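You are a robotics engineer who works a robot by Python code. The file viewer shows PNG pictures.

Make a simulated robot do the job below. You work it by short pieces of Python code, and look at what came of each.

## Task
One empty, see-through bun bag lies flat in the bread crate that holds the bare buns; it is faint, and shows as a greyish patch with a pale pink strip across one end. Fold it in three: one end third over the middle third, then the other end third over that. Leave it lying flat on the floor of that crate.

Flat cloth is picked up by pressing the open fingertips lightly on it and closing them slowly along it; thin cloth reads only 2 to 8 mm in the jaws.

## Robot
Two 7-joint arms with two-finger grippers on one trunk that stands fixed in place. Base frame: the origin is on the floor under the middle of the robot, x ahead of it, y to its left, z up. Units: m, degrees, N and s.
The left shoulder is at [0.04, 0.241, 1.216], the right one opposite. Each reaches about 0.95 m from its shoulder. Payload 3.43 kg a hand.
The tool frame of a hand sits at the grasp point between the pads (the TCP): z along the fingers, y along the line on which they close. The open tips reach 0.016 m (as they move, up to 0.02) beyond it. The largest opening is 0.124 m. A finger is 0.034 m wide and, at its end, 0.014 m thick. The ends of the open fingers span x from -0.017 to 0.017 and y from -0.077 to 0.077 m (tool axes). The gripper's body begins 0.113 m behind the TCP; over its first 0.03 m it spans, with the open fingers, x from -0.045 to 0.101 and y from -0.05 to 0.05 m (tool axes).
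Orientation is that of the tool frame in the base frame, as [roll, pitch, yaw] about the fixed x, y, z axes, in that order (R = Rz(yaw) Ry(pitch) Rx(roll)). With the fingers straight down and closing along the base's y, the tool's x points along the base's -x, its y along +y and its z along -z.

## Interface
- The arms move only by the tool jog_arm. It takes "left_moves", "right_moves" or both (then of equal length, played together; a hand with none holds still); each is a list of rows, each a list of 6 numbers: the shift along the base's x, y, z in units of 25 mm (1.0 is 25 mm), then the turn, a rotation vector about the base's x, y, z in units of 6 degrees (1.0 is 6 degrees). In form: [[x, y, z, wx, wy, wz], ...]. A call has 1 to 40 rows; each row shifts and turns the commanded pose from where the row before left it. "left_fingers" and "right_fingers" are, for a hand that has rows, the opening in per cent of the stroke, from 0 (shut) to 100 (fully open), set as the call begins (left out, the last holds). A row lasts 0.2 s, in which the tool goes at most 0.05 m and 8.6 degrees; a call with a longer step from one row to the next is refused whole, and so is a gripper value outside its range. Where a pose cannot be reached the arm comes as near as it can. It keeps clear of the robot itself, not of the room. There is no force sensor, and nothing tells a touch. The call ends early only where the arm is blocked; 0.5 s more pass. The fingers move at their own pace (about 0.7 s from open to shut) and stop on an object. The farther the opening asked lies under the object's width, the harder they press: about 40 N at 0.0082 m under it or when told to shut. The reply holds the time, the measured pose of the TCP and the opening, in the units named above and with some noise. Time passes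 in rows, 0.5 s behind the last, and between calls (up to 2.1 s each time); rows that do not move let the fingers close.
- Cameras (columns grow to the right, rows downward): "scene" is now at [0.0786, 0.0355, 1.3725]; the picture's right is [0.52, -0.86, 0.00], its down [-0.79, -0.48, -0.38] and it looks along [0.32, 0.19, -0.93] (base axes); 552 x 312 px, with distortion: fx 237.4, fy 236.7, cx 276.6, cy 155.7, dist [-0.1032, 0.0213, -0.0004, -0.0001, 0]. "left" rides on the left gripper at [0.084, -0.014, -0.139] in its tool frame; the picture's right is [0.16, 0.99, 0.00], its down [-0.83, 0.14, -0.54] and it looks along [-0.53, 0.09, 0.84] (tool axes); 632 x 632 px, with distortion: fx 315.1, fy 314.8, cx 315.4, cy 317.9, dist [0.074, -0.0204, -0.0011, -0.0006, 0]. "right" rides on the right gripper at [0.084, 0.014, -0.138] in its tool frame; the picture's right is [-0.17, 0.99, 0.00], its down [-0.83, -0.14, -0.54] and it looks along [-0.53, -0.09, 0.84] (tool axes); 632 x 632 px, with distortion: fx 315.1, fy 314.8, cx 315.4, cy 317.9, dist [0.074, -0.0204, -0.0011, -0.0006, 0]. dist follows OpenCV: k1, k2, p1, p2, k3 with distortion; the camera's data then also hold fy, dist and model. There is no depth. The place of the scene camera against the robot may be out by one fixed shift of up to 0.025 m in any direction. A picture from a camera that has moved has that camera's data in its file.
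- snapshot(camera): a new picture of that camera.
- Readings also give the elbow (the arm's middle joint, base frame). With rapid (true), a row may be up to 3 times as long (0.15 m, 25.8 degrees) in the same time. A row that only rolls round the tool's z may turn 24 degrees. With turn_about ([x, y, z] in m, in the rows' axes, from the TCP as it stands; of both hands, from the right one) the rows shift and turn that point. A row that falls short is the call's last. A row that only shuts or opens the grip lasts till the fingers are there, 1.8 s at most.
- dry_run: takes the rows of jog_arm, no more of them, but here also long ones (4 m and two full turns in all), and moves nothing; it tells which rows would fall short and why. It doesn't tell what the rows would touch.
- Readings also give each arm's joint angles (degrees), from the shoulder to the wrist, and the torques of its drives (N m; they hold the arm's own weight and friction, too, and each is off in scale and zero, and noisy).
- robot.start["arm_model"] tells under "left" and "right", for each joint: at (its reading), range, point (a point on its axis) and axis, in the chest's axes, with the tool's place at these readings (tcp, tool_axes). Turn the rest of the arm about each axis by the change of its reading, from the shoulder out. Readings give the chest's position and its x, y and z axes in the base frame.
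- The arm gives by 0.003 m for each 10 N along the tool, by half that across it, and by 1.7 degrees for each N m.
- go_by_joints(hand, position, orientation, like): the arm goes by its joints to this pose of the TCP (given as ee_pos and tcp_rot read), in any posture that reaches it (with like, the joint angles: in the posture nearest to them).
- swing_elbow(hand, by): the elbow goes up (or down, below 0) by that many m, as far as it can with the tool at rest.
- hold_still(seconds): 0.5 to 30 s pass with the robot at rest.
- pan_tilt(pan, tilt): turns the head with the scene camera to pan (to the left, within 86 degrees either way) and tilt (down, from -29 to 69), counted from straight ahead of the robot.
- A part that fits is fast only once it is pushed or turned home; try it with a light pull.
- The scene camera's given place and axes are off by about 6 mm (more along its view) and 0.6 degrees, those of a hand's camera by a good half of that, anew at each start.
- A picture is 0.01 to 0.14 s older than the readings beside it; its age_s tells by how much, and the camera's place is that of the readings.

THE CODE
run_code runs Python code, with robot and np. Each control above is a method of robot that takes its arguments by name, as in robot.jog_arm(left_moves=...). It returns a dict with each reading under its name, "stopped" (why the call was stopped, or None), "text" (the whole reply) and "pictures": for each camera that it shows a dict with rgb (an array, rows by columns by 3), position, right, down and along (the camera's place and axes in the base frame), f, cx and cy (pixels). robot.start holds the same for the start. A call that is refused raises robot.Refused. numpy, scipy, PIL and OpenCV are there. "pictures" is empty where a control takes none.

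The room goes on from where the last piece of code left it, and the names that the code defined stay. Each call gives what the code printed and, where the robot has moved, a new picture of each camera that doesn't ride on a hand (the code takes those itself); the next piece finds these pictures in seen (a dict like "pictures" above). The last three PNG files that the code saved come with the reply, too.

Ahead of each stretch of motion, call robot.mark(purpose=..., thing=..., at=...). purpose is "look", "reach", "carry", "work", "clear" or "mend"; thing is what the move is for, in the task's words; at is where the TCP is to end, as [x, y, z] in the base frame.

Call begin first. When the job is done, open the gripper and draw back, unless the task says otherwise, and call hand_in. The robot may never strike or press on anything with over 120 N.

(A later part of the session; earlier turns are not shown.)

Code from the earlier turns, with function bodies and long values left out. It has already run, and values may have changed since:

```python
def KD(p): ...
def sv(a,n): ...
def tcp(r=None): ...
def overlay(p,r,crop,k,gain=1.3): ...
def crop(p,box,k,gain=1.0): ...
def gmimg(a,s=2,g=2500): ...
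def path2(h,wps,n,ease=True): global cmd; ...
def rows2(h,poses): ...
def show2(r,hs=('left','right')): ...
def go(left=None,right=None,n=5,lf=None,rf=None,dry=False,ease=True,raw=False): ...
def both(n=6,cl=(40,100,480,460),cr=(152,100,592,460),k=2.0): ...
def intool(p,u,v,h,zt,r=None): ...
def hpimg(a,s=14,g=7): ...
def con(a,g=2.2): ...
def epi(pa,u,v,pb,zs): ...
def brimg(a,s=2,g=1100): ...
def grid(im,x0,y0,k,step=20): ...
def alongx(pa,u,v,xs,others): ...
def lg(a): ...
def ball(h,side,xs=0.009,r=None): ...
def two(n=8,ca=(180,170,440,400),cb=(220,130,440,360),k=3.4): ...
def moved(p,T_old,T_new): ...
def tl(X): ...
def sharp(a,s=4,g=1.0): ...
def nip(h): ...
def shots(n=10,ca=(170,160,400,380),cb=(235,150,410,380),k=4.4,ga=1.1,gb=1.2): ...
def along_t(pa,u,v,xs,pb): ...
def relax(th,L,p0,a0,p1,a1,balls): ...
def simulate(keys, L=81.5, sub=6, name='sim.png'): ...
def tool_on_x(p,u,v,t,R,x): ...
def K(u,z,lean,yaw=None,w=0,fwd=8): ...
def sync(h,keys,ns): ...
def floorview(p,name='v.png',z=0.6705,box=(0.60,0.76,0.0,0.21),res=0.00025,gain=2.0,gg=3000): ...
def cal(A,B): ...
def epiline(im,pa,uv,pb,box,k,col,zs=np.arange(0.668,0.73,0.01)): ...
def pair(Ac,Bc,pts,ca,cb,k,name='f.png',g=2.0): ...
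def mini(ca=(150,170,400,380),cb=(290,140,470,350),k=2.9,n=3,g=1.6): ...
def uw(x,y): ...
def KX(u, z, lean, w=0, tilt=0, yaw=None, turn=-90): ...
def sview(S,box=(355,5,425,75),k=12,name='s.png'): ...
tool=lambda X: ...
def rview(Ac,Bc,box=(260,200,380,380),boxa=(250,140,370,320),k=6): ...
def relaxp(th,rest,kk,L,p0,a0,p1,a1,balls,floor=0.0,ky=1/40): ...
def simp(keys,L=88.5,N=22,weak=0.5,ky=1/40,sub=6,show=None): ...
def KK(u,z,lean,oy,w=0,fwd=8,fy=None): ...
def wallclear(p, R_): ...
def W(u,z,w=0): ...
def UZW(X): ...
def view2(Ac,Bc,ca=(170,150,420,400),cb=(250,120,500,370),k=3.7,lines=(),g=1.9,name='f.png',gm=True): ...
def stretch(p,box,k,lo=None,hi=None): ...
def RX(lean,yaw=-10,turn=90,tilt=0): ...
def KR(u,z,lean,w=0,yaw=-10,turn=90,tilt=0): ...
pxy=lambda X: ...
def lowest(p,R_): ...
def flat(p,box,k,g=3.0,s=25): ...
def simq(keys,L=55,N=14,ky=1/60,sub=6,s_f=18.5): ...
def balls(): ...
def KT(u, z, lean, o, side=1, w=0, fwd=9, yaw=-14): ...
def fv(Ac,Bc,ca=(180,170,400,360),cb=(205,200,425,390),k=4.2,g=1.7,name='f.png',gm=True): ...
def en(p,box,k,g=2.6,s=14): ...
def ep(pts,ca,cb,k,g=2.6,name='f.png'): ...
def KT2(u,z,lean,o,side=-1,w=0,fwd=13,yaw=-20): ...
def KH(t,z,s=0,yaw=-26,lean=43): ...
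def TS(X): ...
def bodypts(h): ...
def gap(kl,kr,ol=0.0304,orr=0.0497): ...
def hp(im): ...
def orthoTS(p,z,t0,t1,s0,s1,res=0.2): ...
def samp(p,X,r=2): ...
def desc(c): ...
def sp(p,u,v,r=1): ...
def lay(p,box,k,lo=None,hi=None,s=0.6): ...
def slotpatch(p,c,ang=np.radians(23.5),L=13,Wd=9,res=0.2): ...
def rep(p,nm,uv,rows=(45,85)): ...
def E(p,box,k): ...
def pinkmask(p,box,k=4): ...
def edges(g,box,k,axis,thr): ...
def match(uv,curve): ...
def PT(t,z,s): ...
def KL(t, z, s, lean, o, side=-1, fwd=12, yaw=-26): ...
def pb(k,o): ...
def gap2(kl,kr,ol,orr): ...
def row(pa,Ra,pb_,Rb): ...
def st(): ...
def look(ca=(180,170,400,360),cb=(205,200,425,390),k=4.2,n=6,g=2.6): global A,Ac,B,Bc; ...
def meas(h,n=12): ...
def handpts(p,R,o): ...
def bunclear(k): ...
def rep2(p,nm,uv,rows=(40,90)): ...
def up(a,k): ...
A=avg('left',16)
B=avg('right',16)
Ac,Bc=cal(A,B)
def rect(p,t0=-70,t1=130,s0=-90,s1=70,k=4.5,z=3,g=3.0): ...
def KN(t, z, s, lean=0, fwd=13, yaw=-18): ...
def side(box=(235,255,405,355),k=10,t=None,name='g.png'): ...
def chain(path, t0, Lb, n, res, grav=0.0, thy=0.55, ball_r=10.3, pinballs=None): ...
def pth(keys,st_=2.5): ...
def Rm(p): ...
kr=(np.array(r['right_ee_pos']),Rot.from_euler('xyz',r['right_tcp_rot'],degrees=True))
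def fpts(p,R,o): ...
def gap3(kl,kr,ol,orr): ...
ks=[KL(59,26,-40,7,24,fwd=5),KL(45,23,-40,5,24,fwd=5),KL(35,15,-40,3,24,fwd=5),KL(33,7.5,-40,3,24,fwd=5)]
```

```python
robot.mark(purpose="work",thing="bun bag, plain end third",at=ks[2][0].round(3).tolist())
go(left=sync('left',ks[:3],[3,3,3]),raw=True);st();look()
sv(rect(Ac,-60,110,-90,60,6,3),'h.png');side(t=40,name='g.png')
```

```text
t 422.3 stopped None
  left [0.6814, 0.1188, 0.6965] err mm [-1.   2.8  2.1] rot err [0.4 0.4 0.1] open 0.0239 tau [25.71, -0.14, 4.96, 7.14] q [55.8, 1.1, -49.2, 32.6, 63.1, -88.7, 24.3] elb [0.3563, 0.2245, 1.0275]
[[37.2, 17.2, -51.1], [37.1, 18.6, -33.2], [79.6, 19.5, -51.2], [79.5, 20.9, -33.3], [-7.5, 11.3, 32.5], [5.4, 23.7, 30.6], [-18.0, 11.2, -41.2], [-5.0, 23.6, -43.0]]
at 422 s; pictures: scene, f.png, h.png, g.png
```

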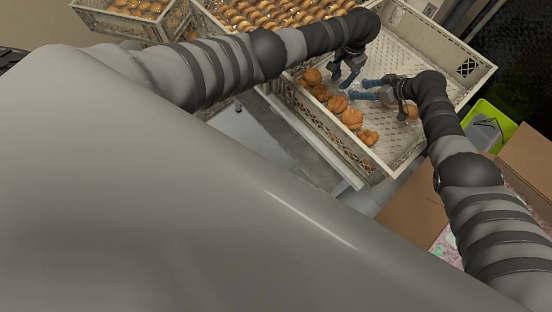

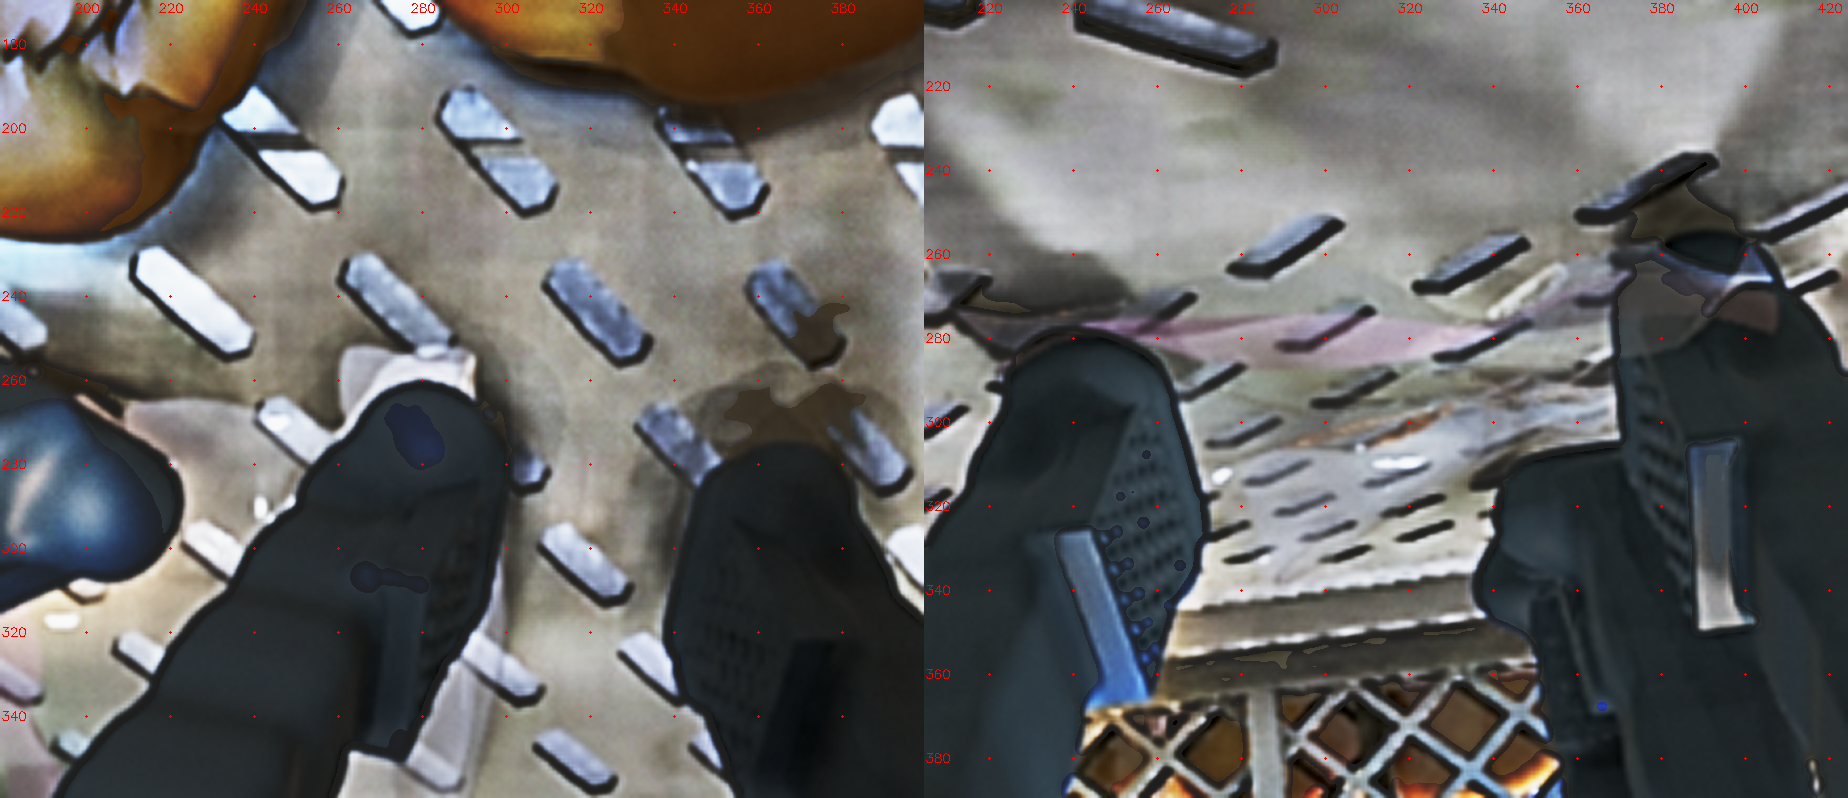

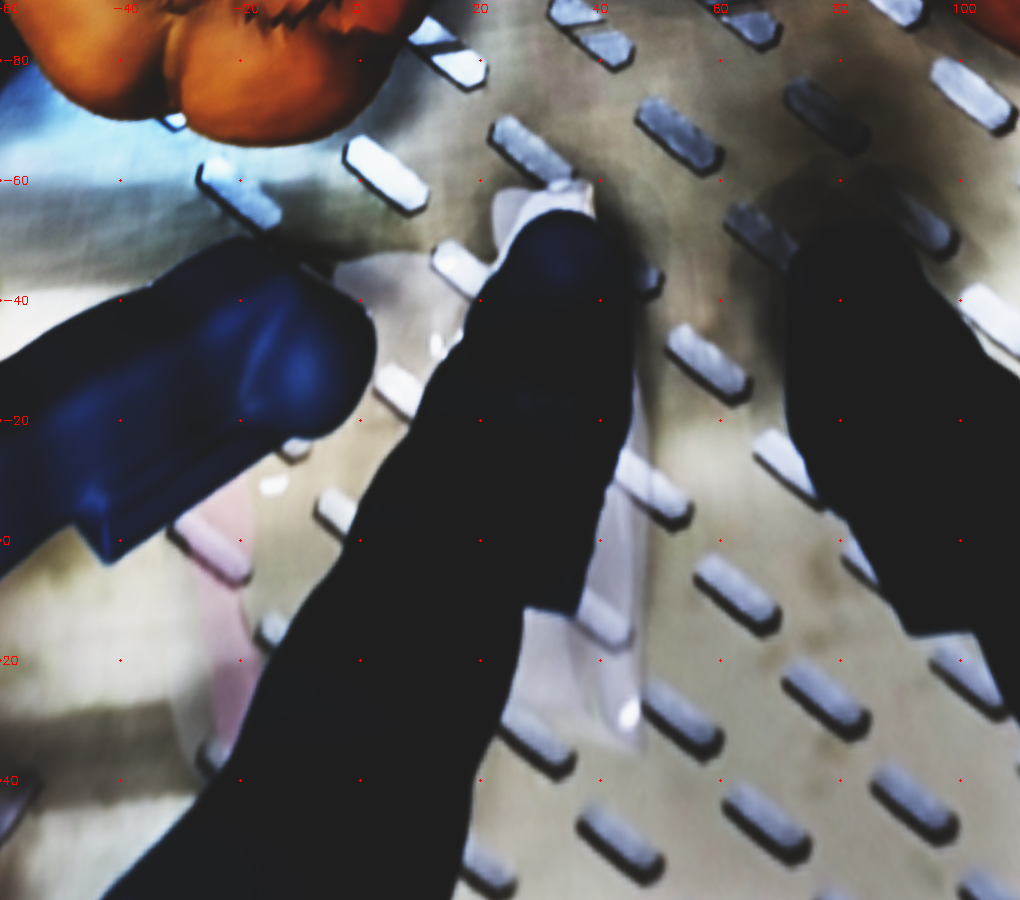

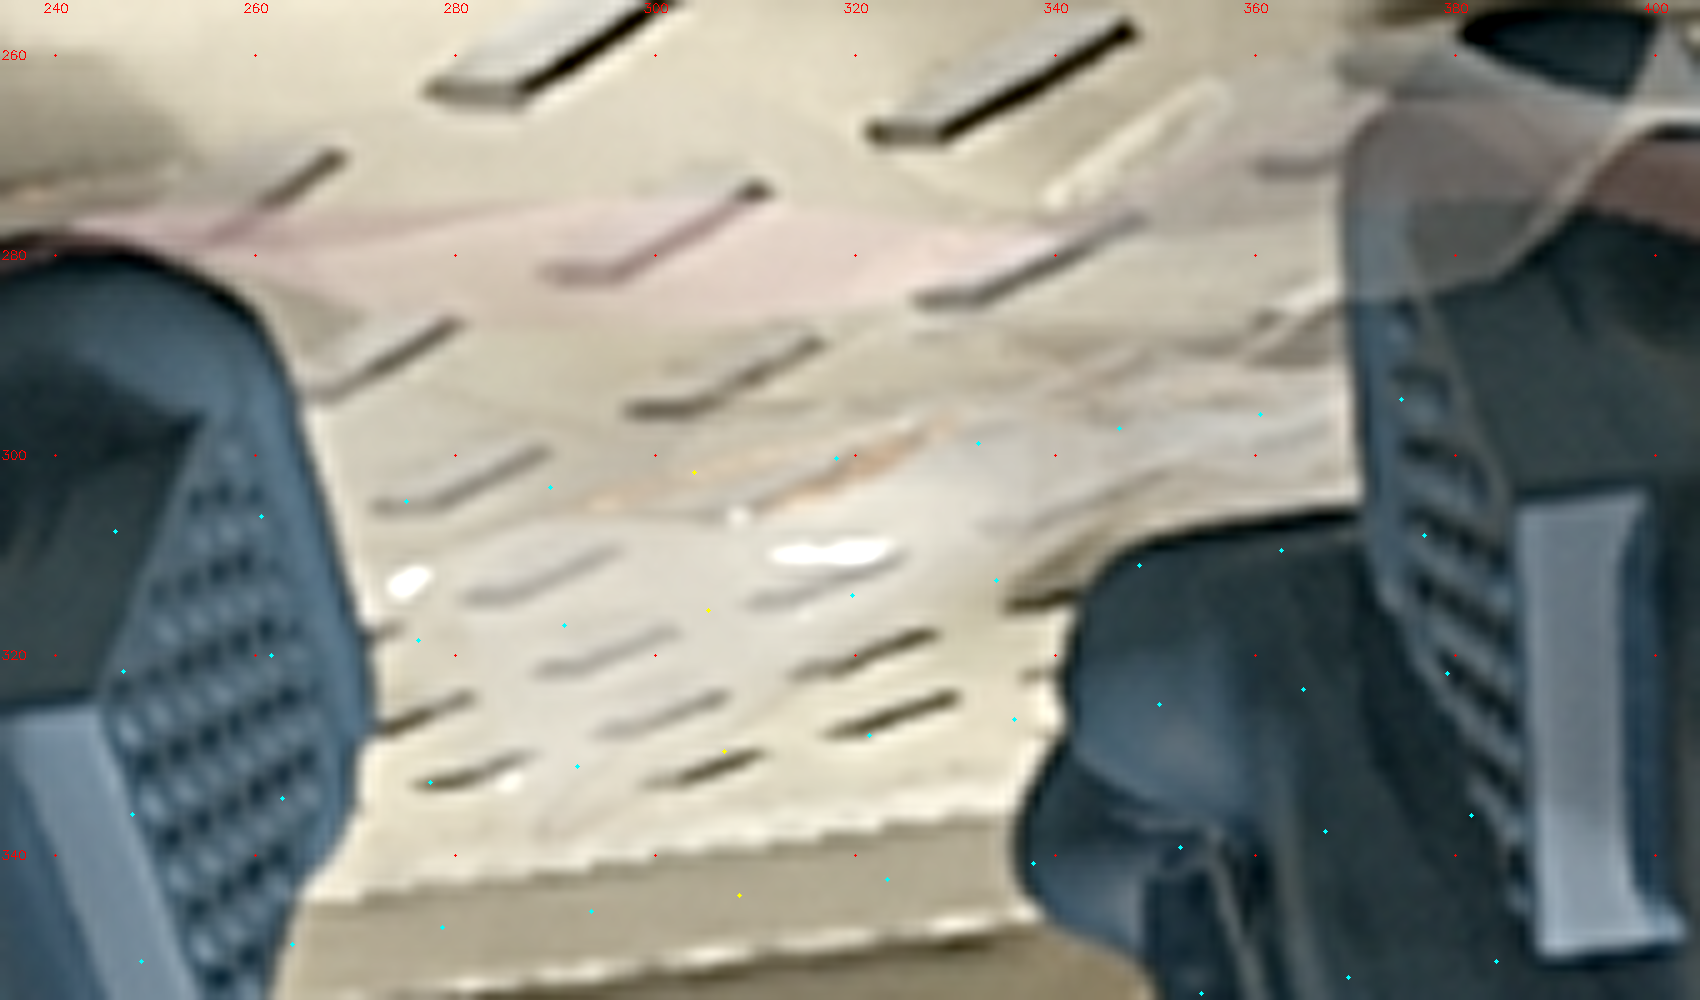

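```python
k1=KL(30,7,-38,3,24,fwd=3)
robot.mark(purpose="work",thing="bun bag, plain end third",at=k1[0].round(3).tolist())
go(left=sync('left',[k1],[4]),raw=True);st();look()
sv(rect(Ac,-60,110,-90,60,6,3),'h.png');side(t=40,name='g.png')
```

```text
t 423.6 stopped None
  left [0.6824, 0.1118, 0.6892] err mm [0.1 1.3 3.1] rot err [0.  0.3 0.5] open 0.0239 tau [24.71, -1.83, 3.28, 5.69] q [60.2, -4.7, -49.4, 17.6, 62.6, -83.1, 17.9] elb [0.3639, 0.1863, 1.053]
[[31.1, 10.2, -47.3], [31.3, 11.1, -29.3], [73.6, 12.4, -47.6], [73.7, 13.2, -29.7], [-7.6, 11.3, 32.5], [5.3, 23.7, 30.7], [-18.0, 11.2, -41.0], [-5.0, 23.6, -42.9]]
at 424 s; pictures: scene, f.png, h.png, g.png
```

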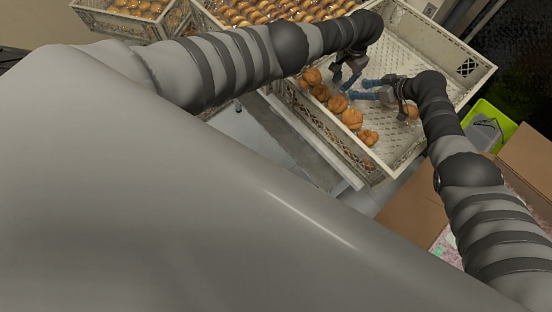

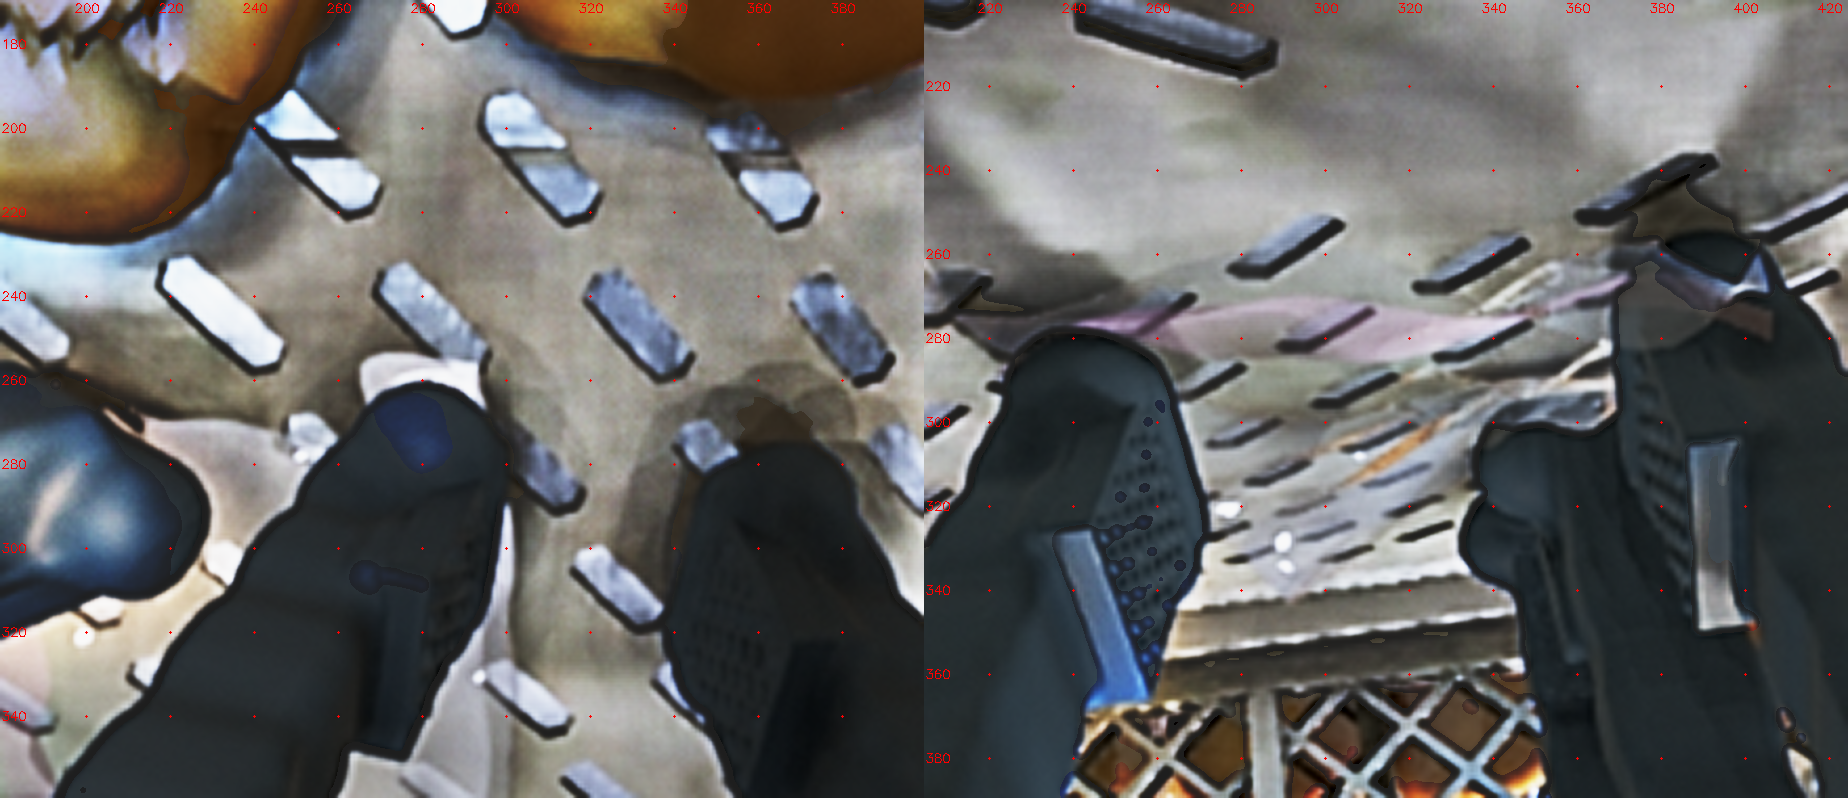

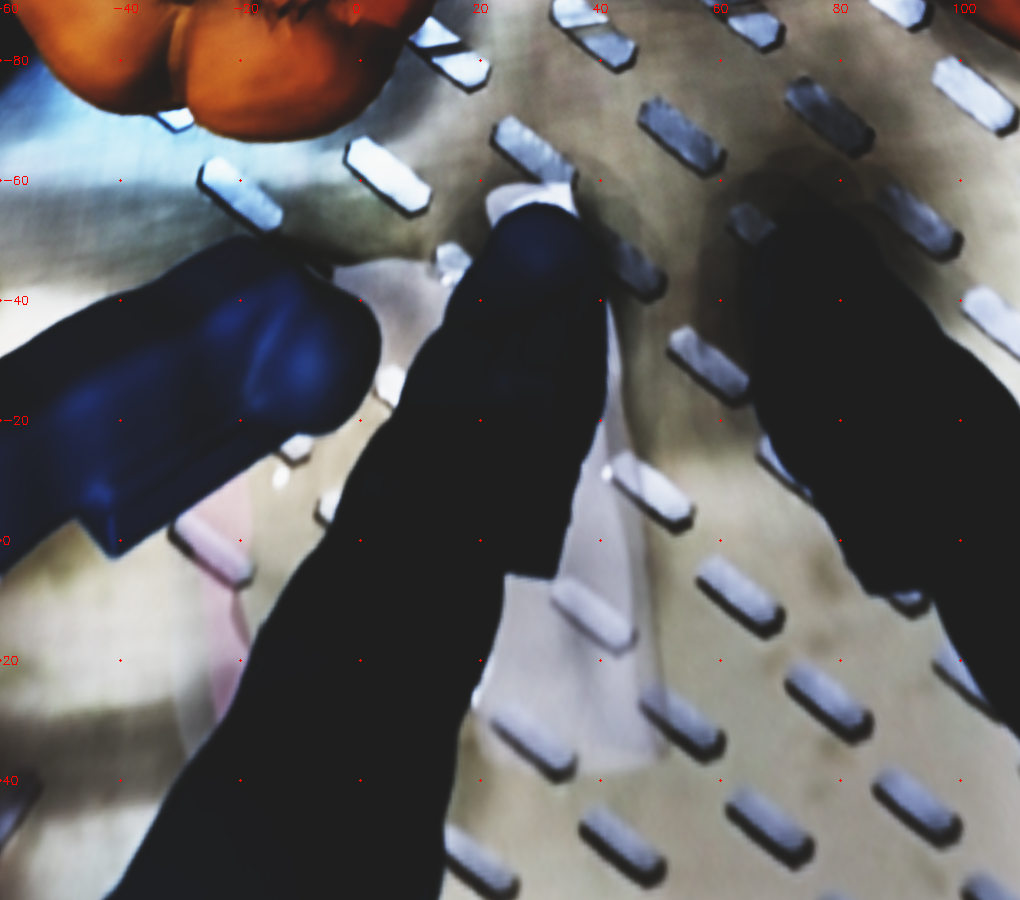

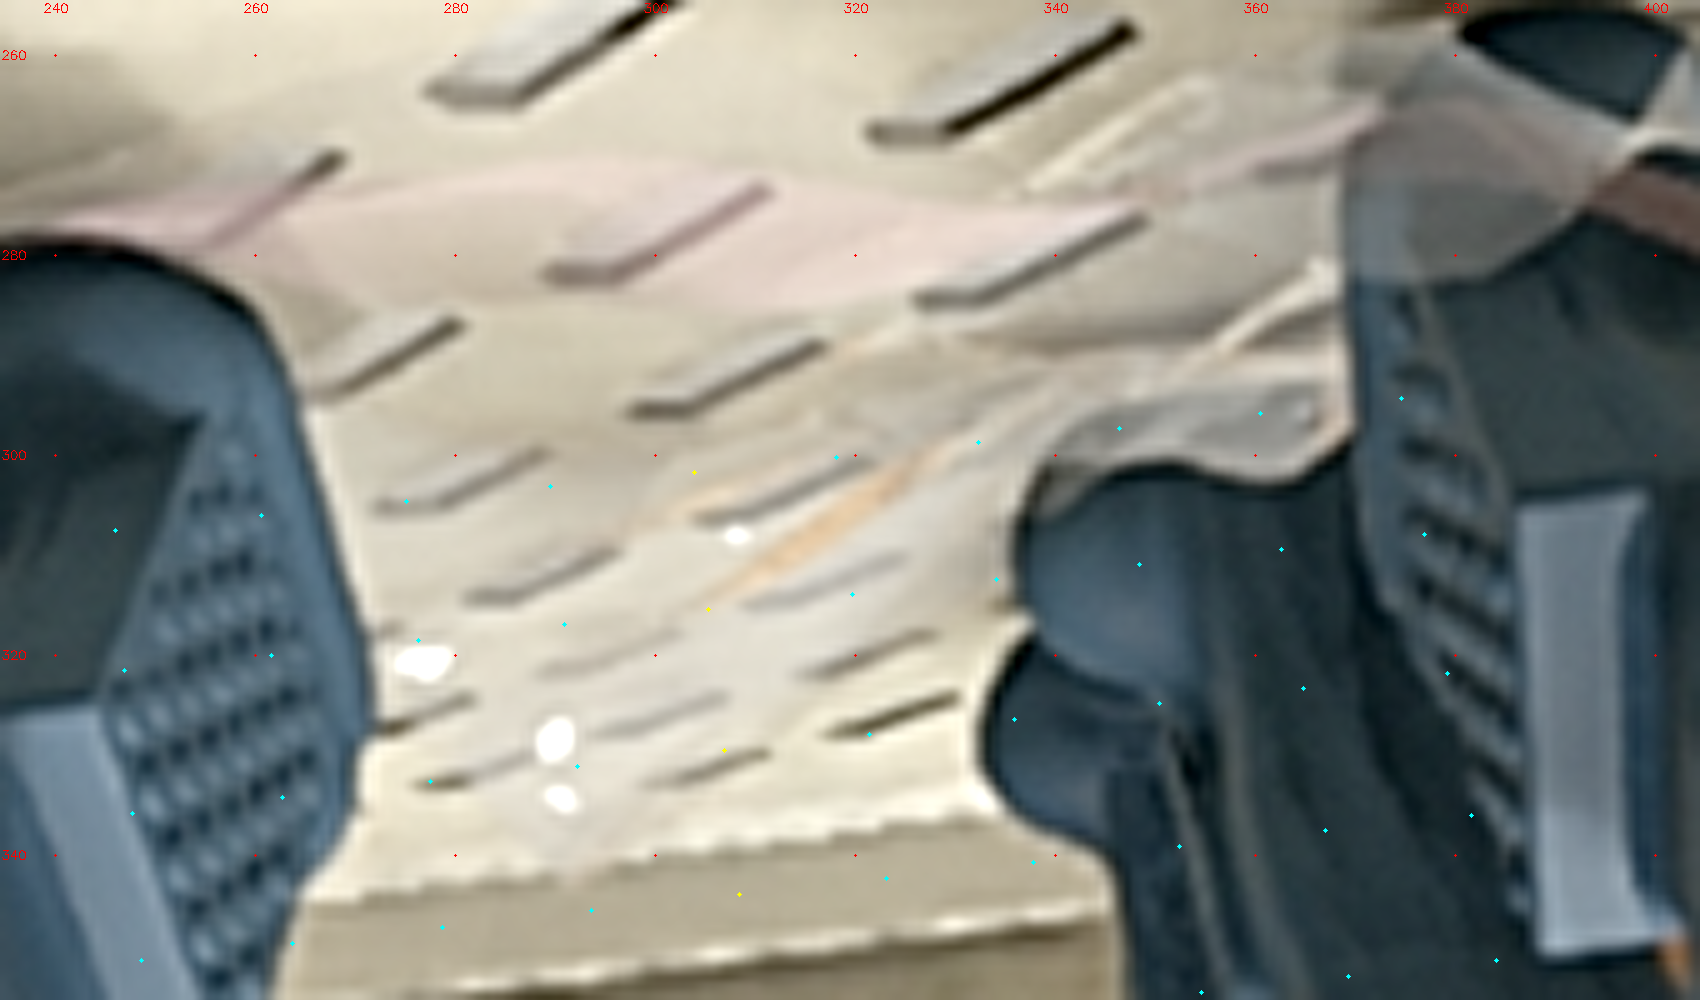

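```python
k1=KL(39,6,-37,3,24,fwd=3)
robot.mark(purpose="work",thing="bun bag, plain end third",at=k1[0].round(3).tolist())
go(left=sync('left',[k1],[5]),raw=True);st();look()
sv(rect(Ac,-60,110,-90,60,6,3),'h.png');side(t=40,name='g.png')
```

```text
t 424.7 stopped None
  left [0.6852, 0.1189, 0.6893] err mm [-1.9  0.7  4.2] rot err [-0.1  0.4  0.6] open 0.0239 tau [25.44, -0.21, 2.64, 5.13] q [62.7, -6.9, -49.2, 10.1, 62.7, -79.2, 13.3] elb [0.3718, 0.1721, 1.0691]
[[38.7, 10.4, -47.9], [38.9, 11.2, -29.9], [81.2, 12.4, -48.3], [81.3, 13.3, -30.4], [-7.7, 11.3, 32.5], [5.3, 23.7, 30.7], [-17.9, 11.2, -41.1], [-5.0, 23.6, -42.9]]
at 425 s; pictures: scene, f.png, h.png, g.png
```

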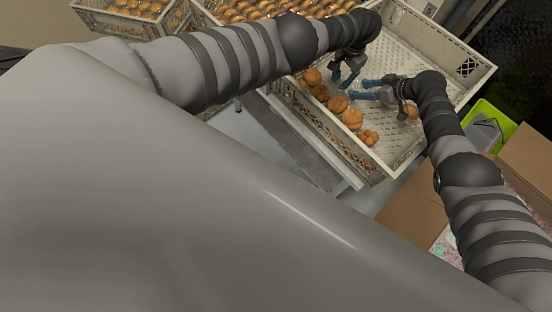

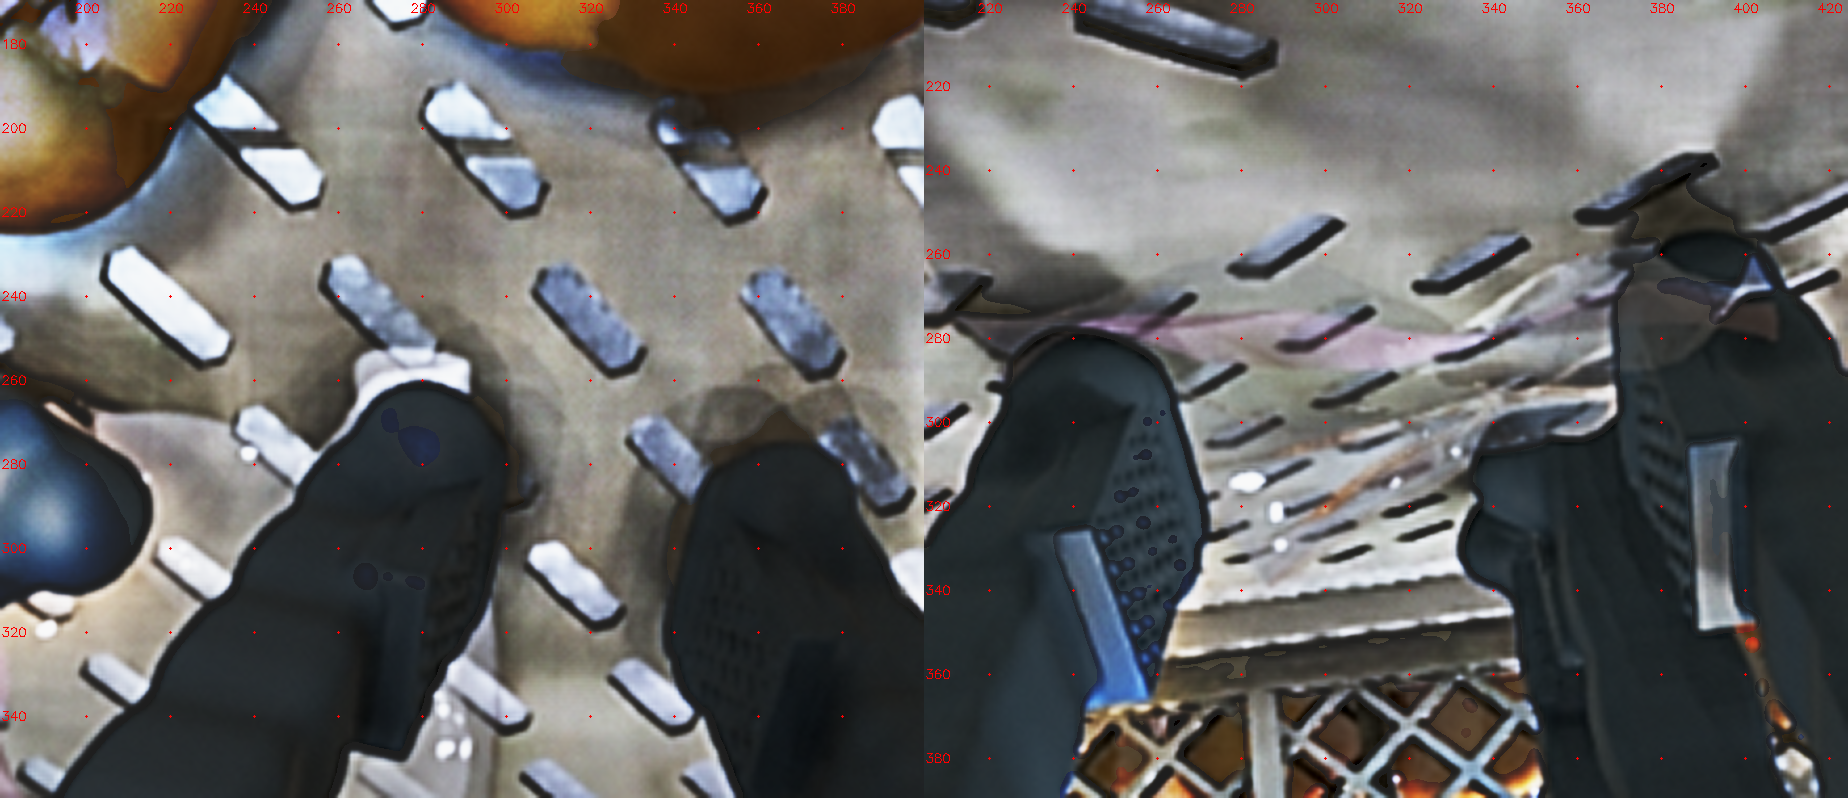

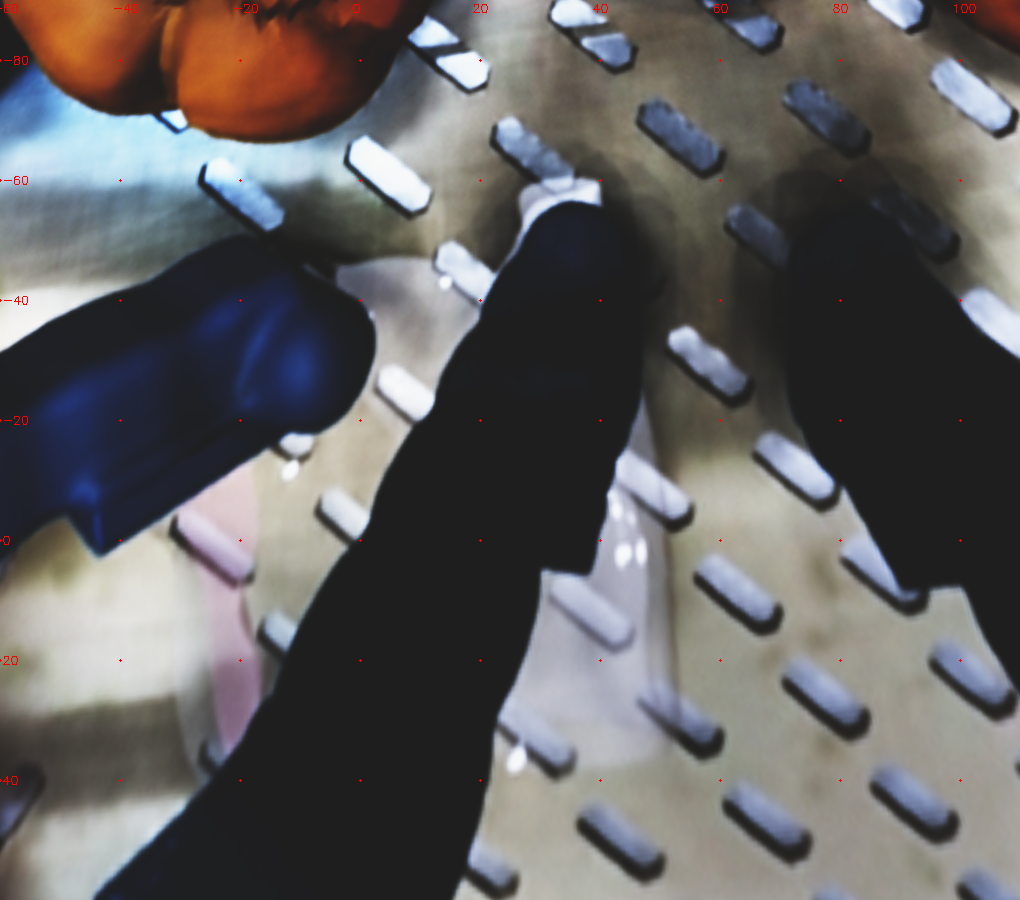

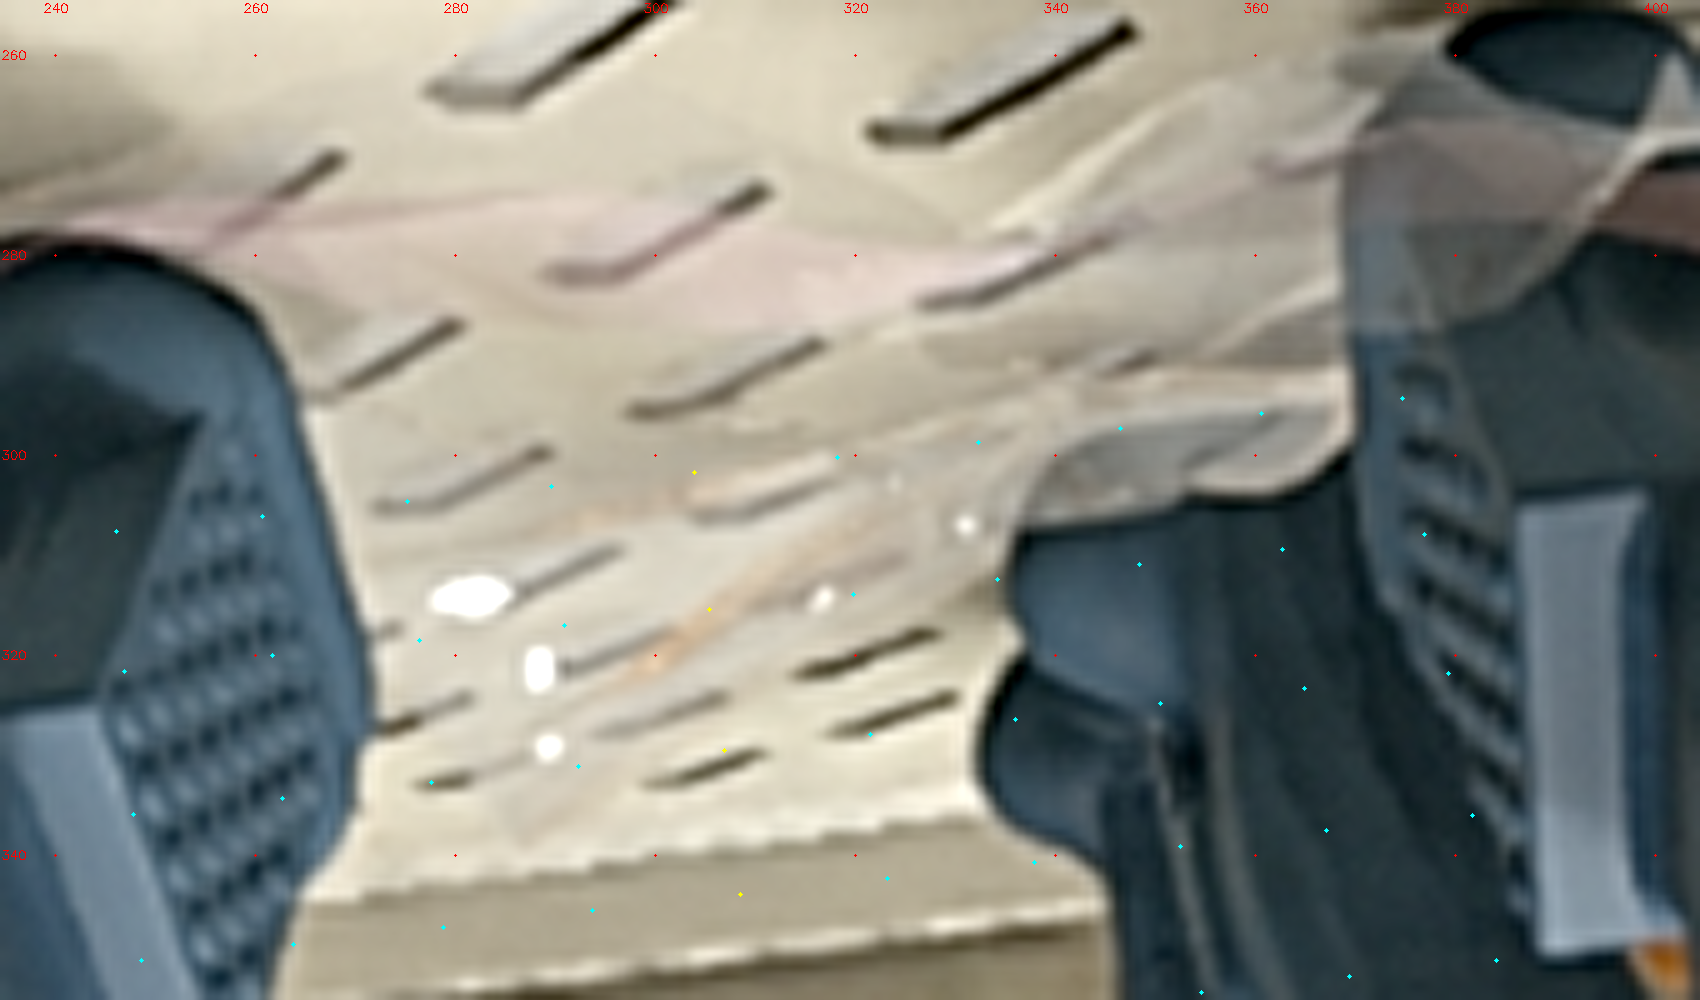

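```python
ks=[KL(39,20,-37,3,24,fwd=4),KL(40,38,-22,5,24,fwd=9),KL(39,40,2,8,24,fwd=15)]
for k in ks: print(pb(k,24),gap3(k,kr,24,55.7),wallclear(*k))
t_=go(left=sync('left',ks,[2,2,3]),raw=True,dry=True)
if 'every row' in t_:
    robot.mark(purpose="reach",thing="bun bag, plain end third",at=ks[-1][0].round(3).tolist())
    go(left=sync('left',ks,[2,2,3]),raw=True);st();look()
    sv(rect(Ac,-60,110,-90,60,6,3),'h.png');side(t=40,name='g.png')
```

```text
[[39.0, 20.0, -45.9], [38.9, 21.3, -28.0], [81.5, 22.2, -46.0], [81.5, 23.5, -28.1]] (25.3, 53.9) (31, 256)
[[40.1, 38.0, -30.9], [39.8, 40.8, -13.1], [82.6, 41.7, -30.9], [82.3, 44.5, -13.1]] (30.3, 55.6) (34, 253)
[[39.4, 40.0, -6.7], [38.7, 44.6, 10.7], [81.5, 45.9, -6.7], [80.9, 50.5, 10.7]] (25.3, 49.0) (40, 244)
every row is in reach
t 426.7 stopped None
  left [0.7173, 0.1025, 0.7265] err mm [-2.8  1.4  4.1] rot err [0.4 0.3 0.5] open 0.0239 tau [26.63, -0.7, 5.95, 7.67] q [54.3, 3.4, -50.9, 42.4, 55.5, -83.0, 28.0] elb [0.3495, 0.2393, 1.0123]
[[39.4, 44.1, -9.8], [38.9, 48.6, 7.7], [81.5, 50.2, -10.1], [81.0, 54.7, 7.3], [-7.6, 11.3, 32.6], [5.3, 23.7, 30.8], [-17.9, 11.2, -41.0], [-5.0, 23.6, -42.8]]
at 427 s; pictures: scene, f.png, h.png, g.png
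```

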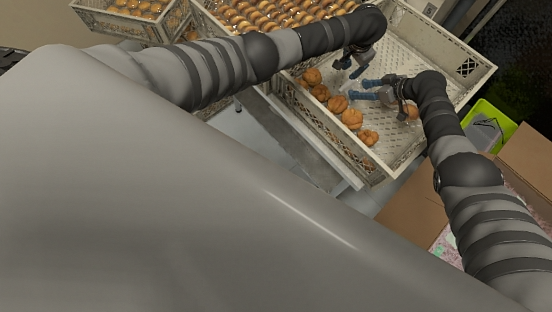

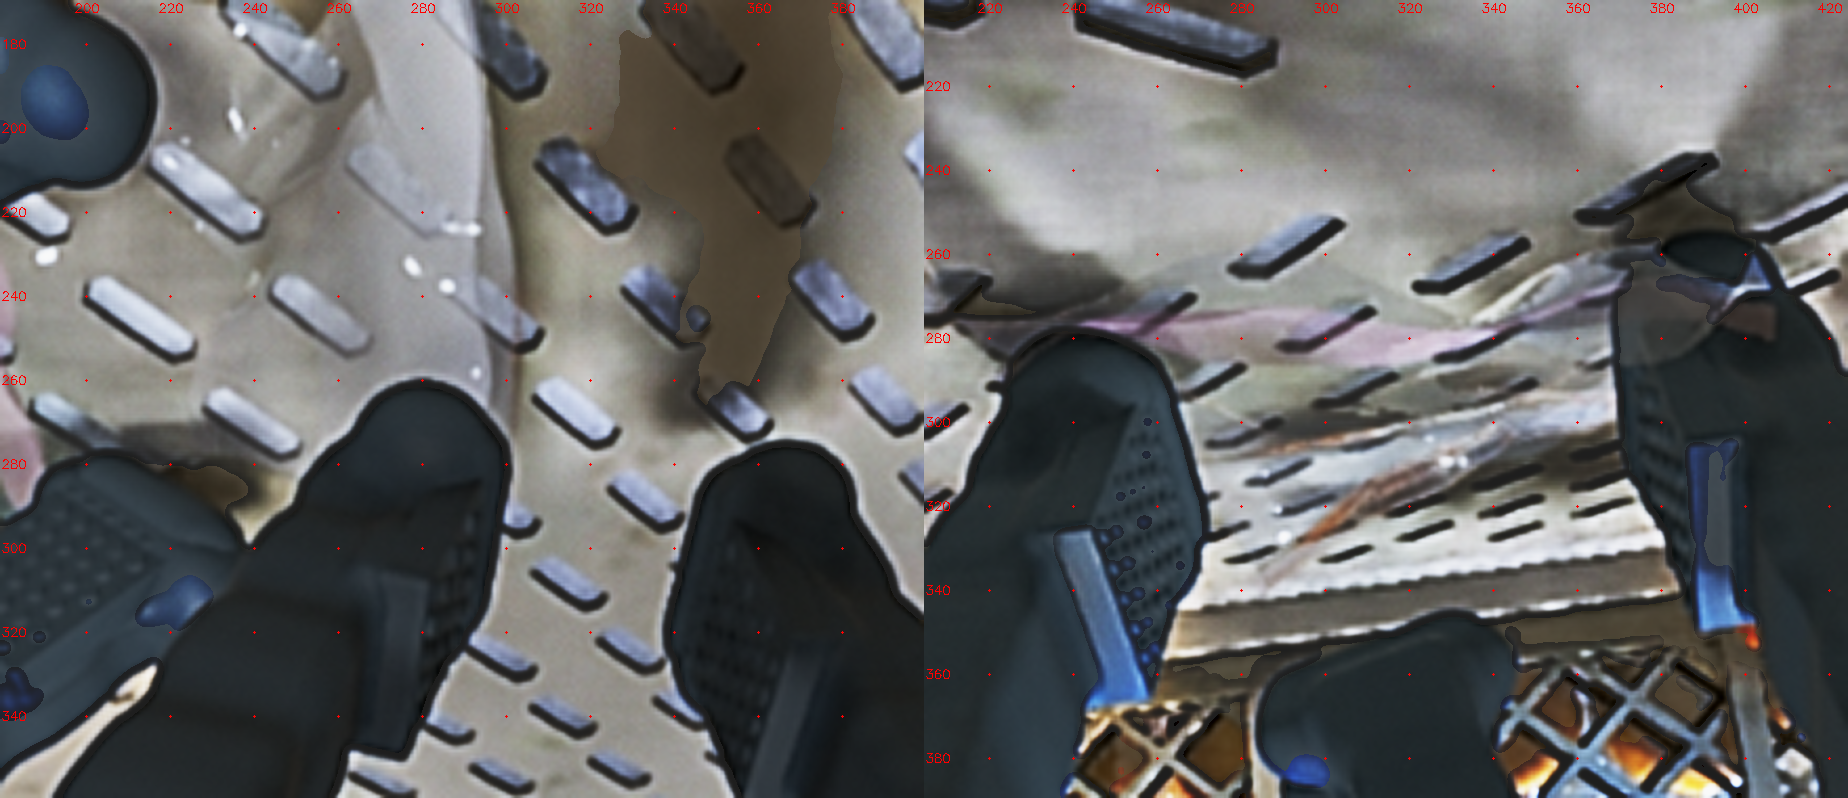

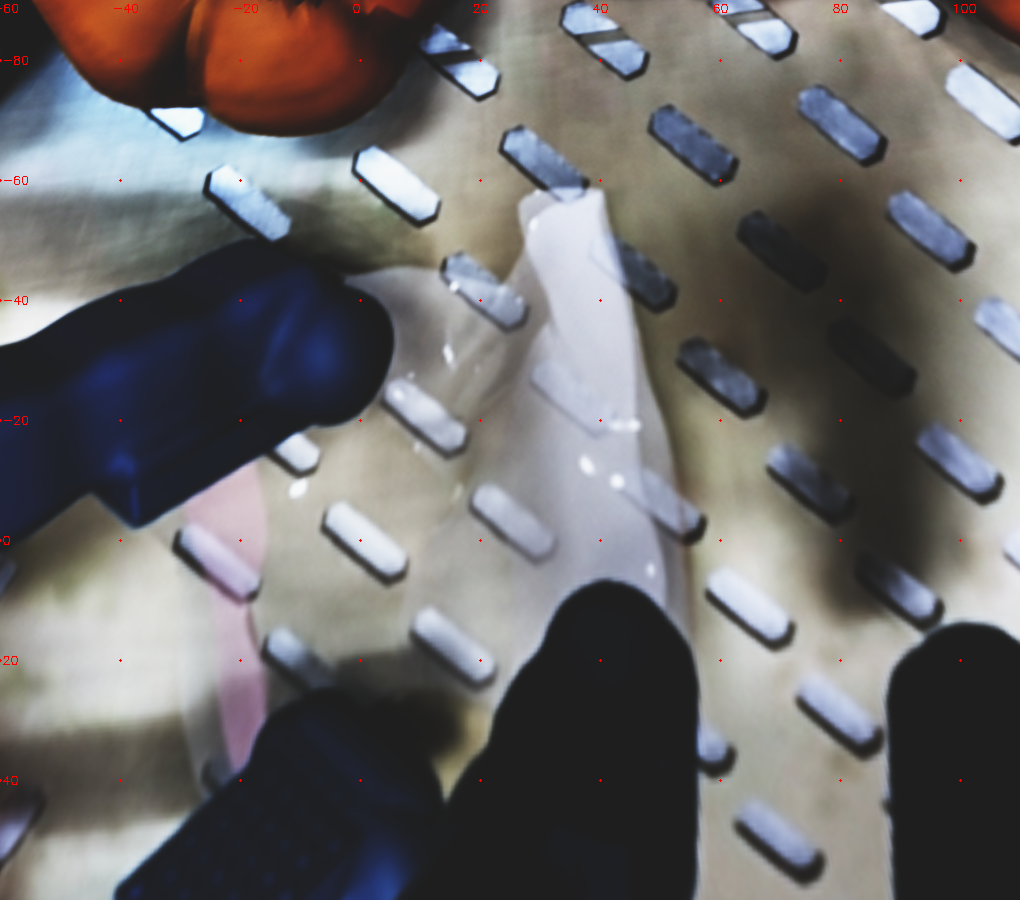

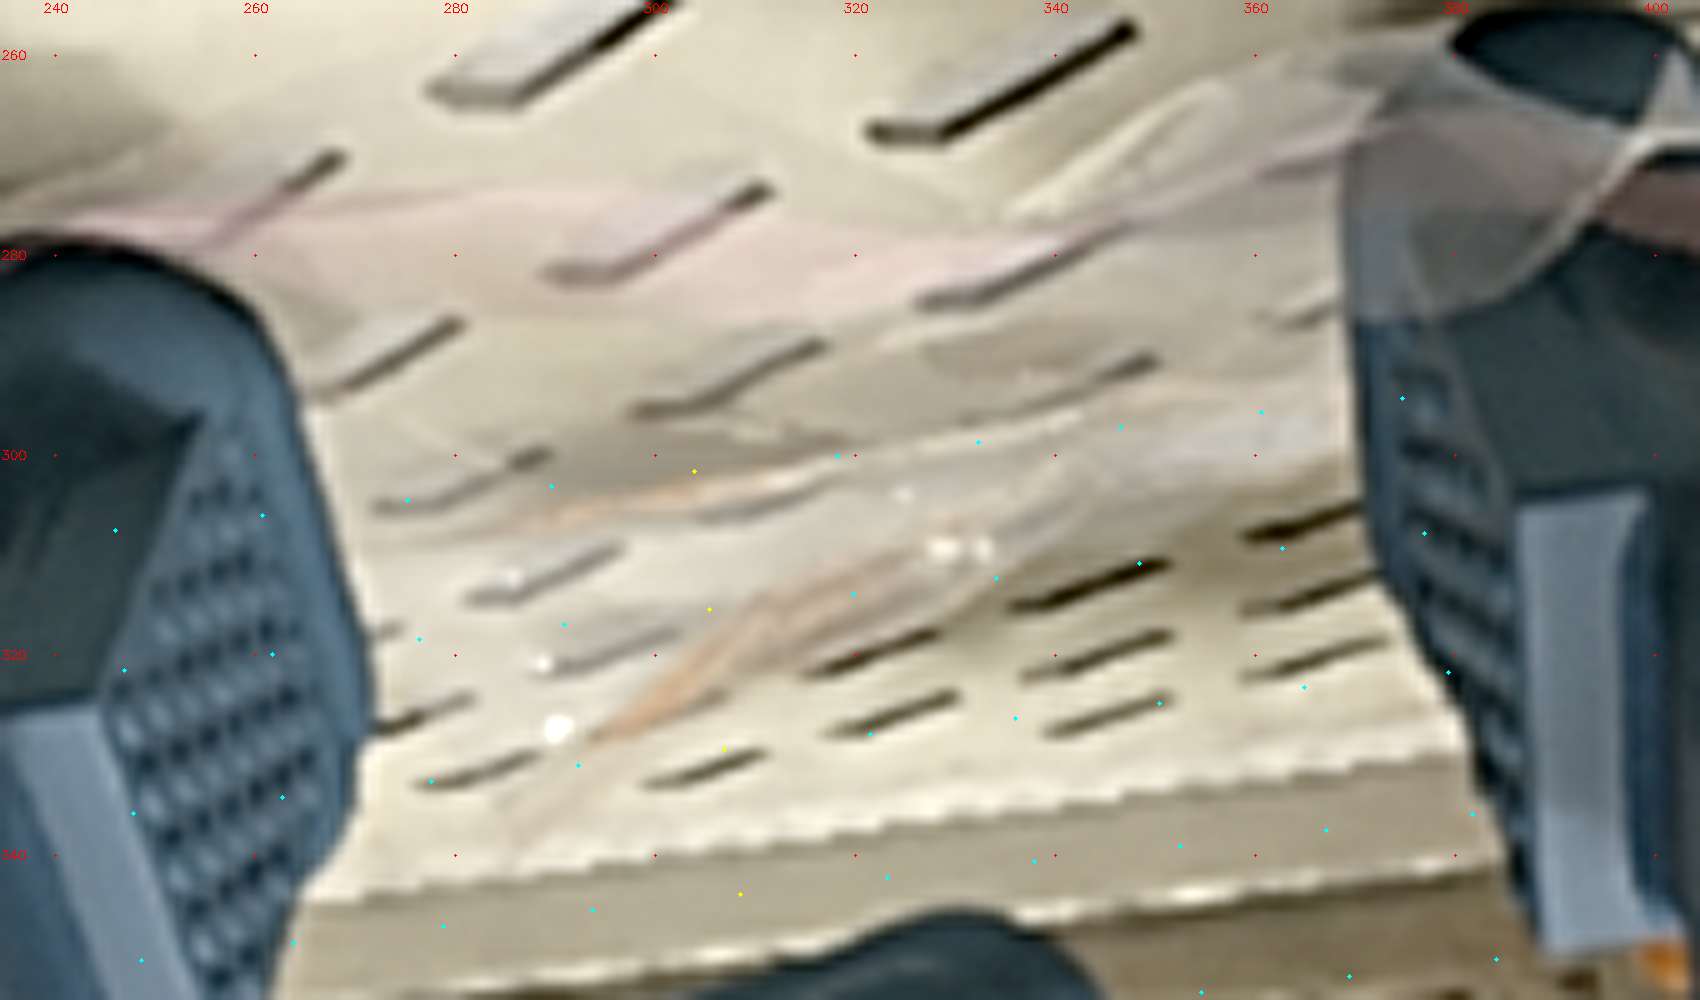

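```python
ks=[KL(38,26,9,9,24,fwd=16),KL(35,14,10,9,24,fwd=17),KL(34,7,10,9,24,fwd=18)]
for k in ks: print(pb(k,24),gap3(k,kr,24,55.7),wallclear(*k))
t_=go(left=sync('left',ks,[2,3,3]),raw=True,dry=True)
```

```text
[[38.4, 26.0, 0.3], [37.6, 30.9, 17.7], [80.4, 32.7, 0.4], [79.7, 37.6, 17.6]] (16.9, 39.0) (43, 238)
[[35.4, 14.0, 1.4], [34.6, 19.2, 18.6], [77.5, 20.7, 1.4], [76.6, 25.9, 18.6]] (10.6, 33.9) (46, 234)
[[34.5, 7.0, 1.5], [33.6, 12.5, 18.5], [76.5, 13.7, 1.4], [75.6, 19.2, 18.6]] (9.1, 33.1) (46, 233)
every row is in reach
at 427 s; pictures: scene
```

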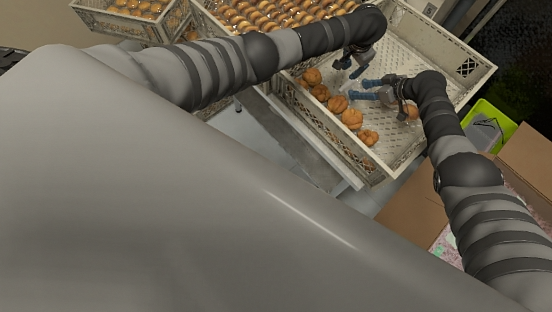

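```python
robot.mark(purpose="work",thing="bun bag, plain end third",at=ks[-1][0].round(3).tolist())
go(left=sync('left',ks[:2],[2,3]),raw=True);st();look()
sv(rect(Ac,-60,110,-90,60,6,3),'h.png');side(t=40,name='g.png')
```

```text
t 428.1 stopped None
  left [0.7243, 0.0947, 0.7002] err mm [-0.9  0.8  3.3] rot err [0.4 0.4 0.2] open 0.0239 tau [26.41, -1.45, 5.03, 7.06] q [54.4, 0.7, -52.6, 35.5, 51.8, -74.4, 24.4] elb [0.3518, 0.2238, 1.0176]
[[35.8, 17.3, 0.2], [35.0, 22.3, 17.4], [77.7, 24.1, 0.1], [77.0, 29.1, 17.4], [-7.6, 11.3, 32.6], [5.3, 23.7, 30.8], [-17.9, 11.2, -41.0], [-5.0, 23.6, -42.8]]
at 428 s; pictures: scene, f.png, h.png, g.png
```

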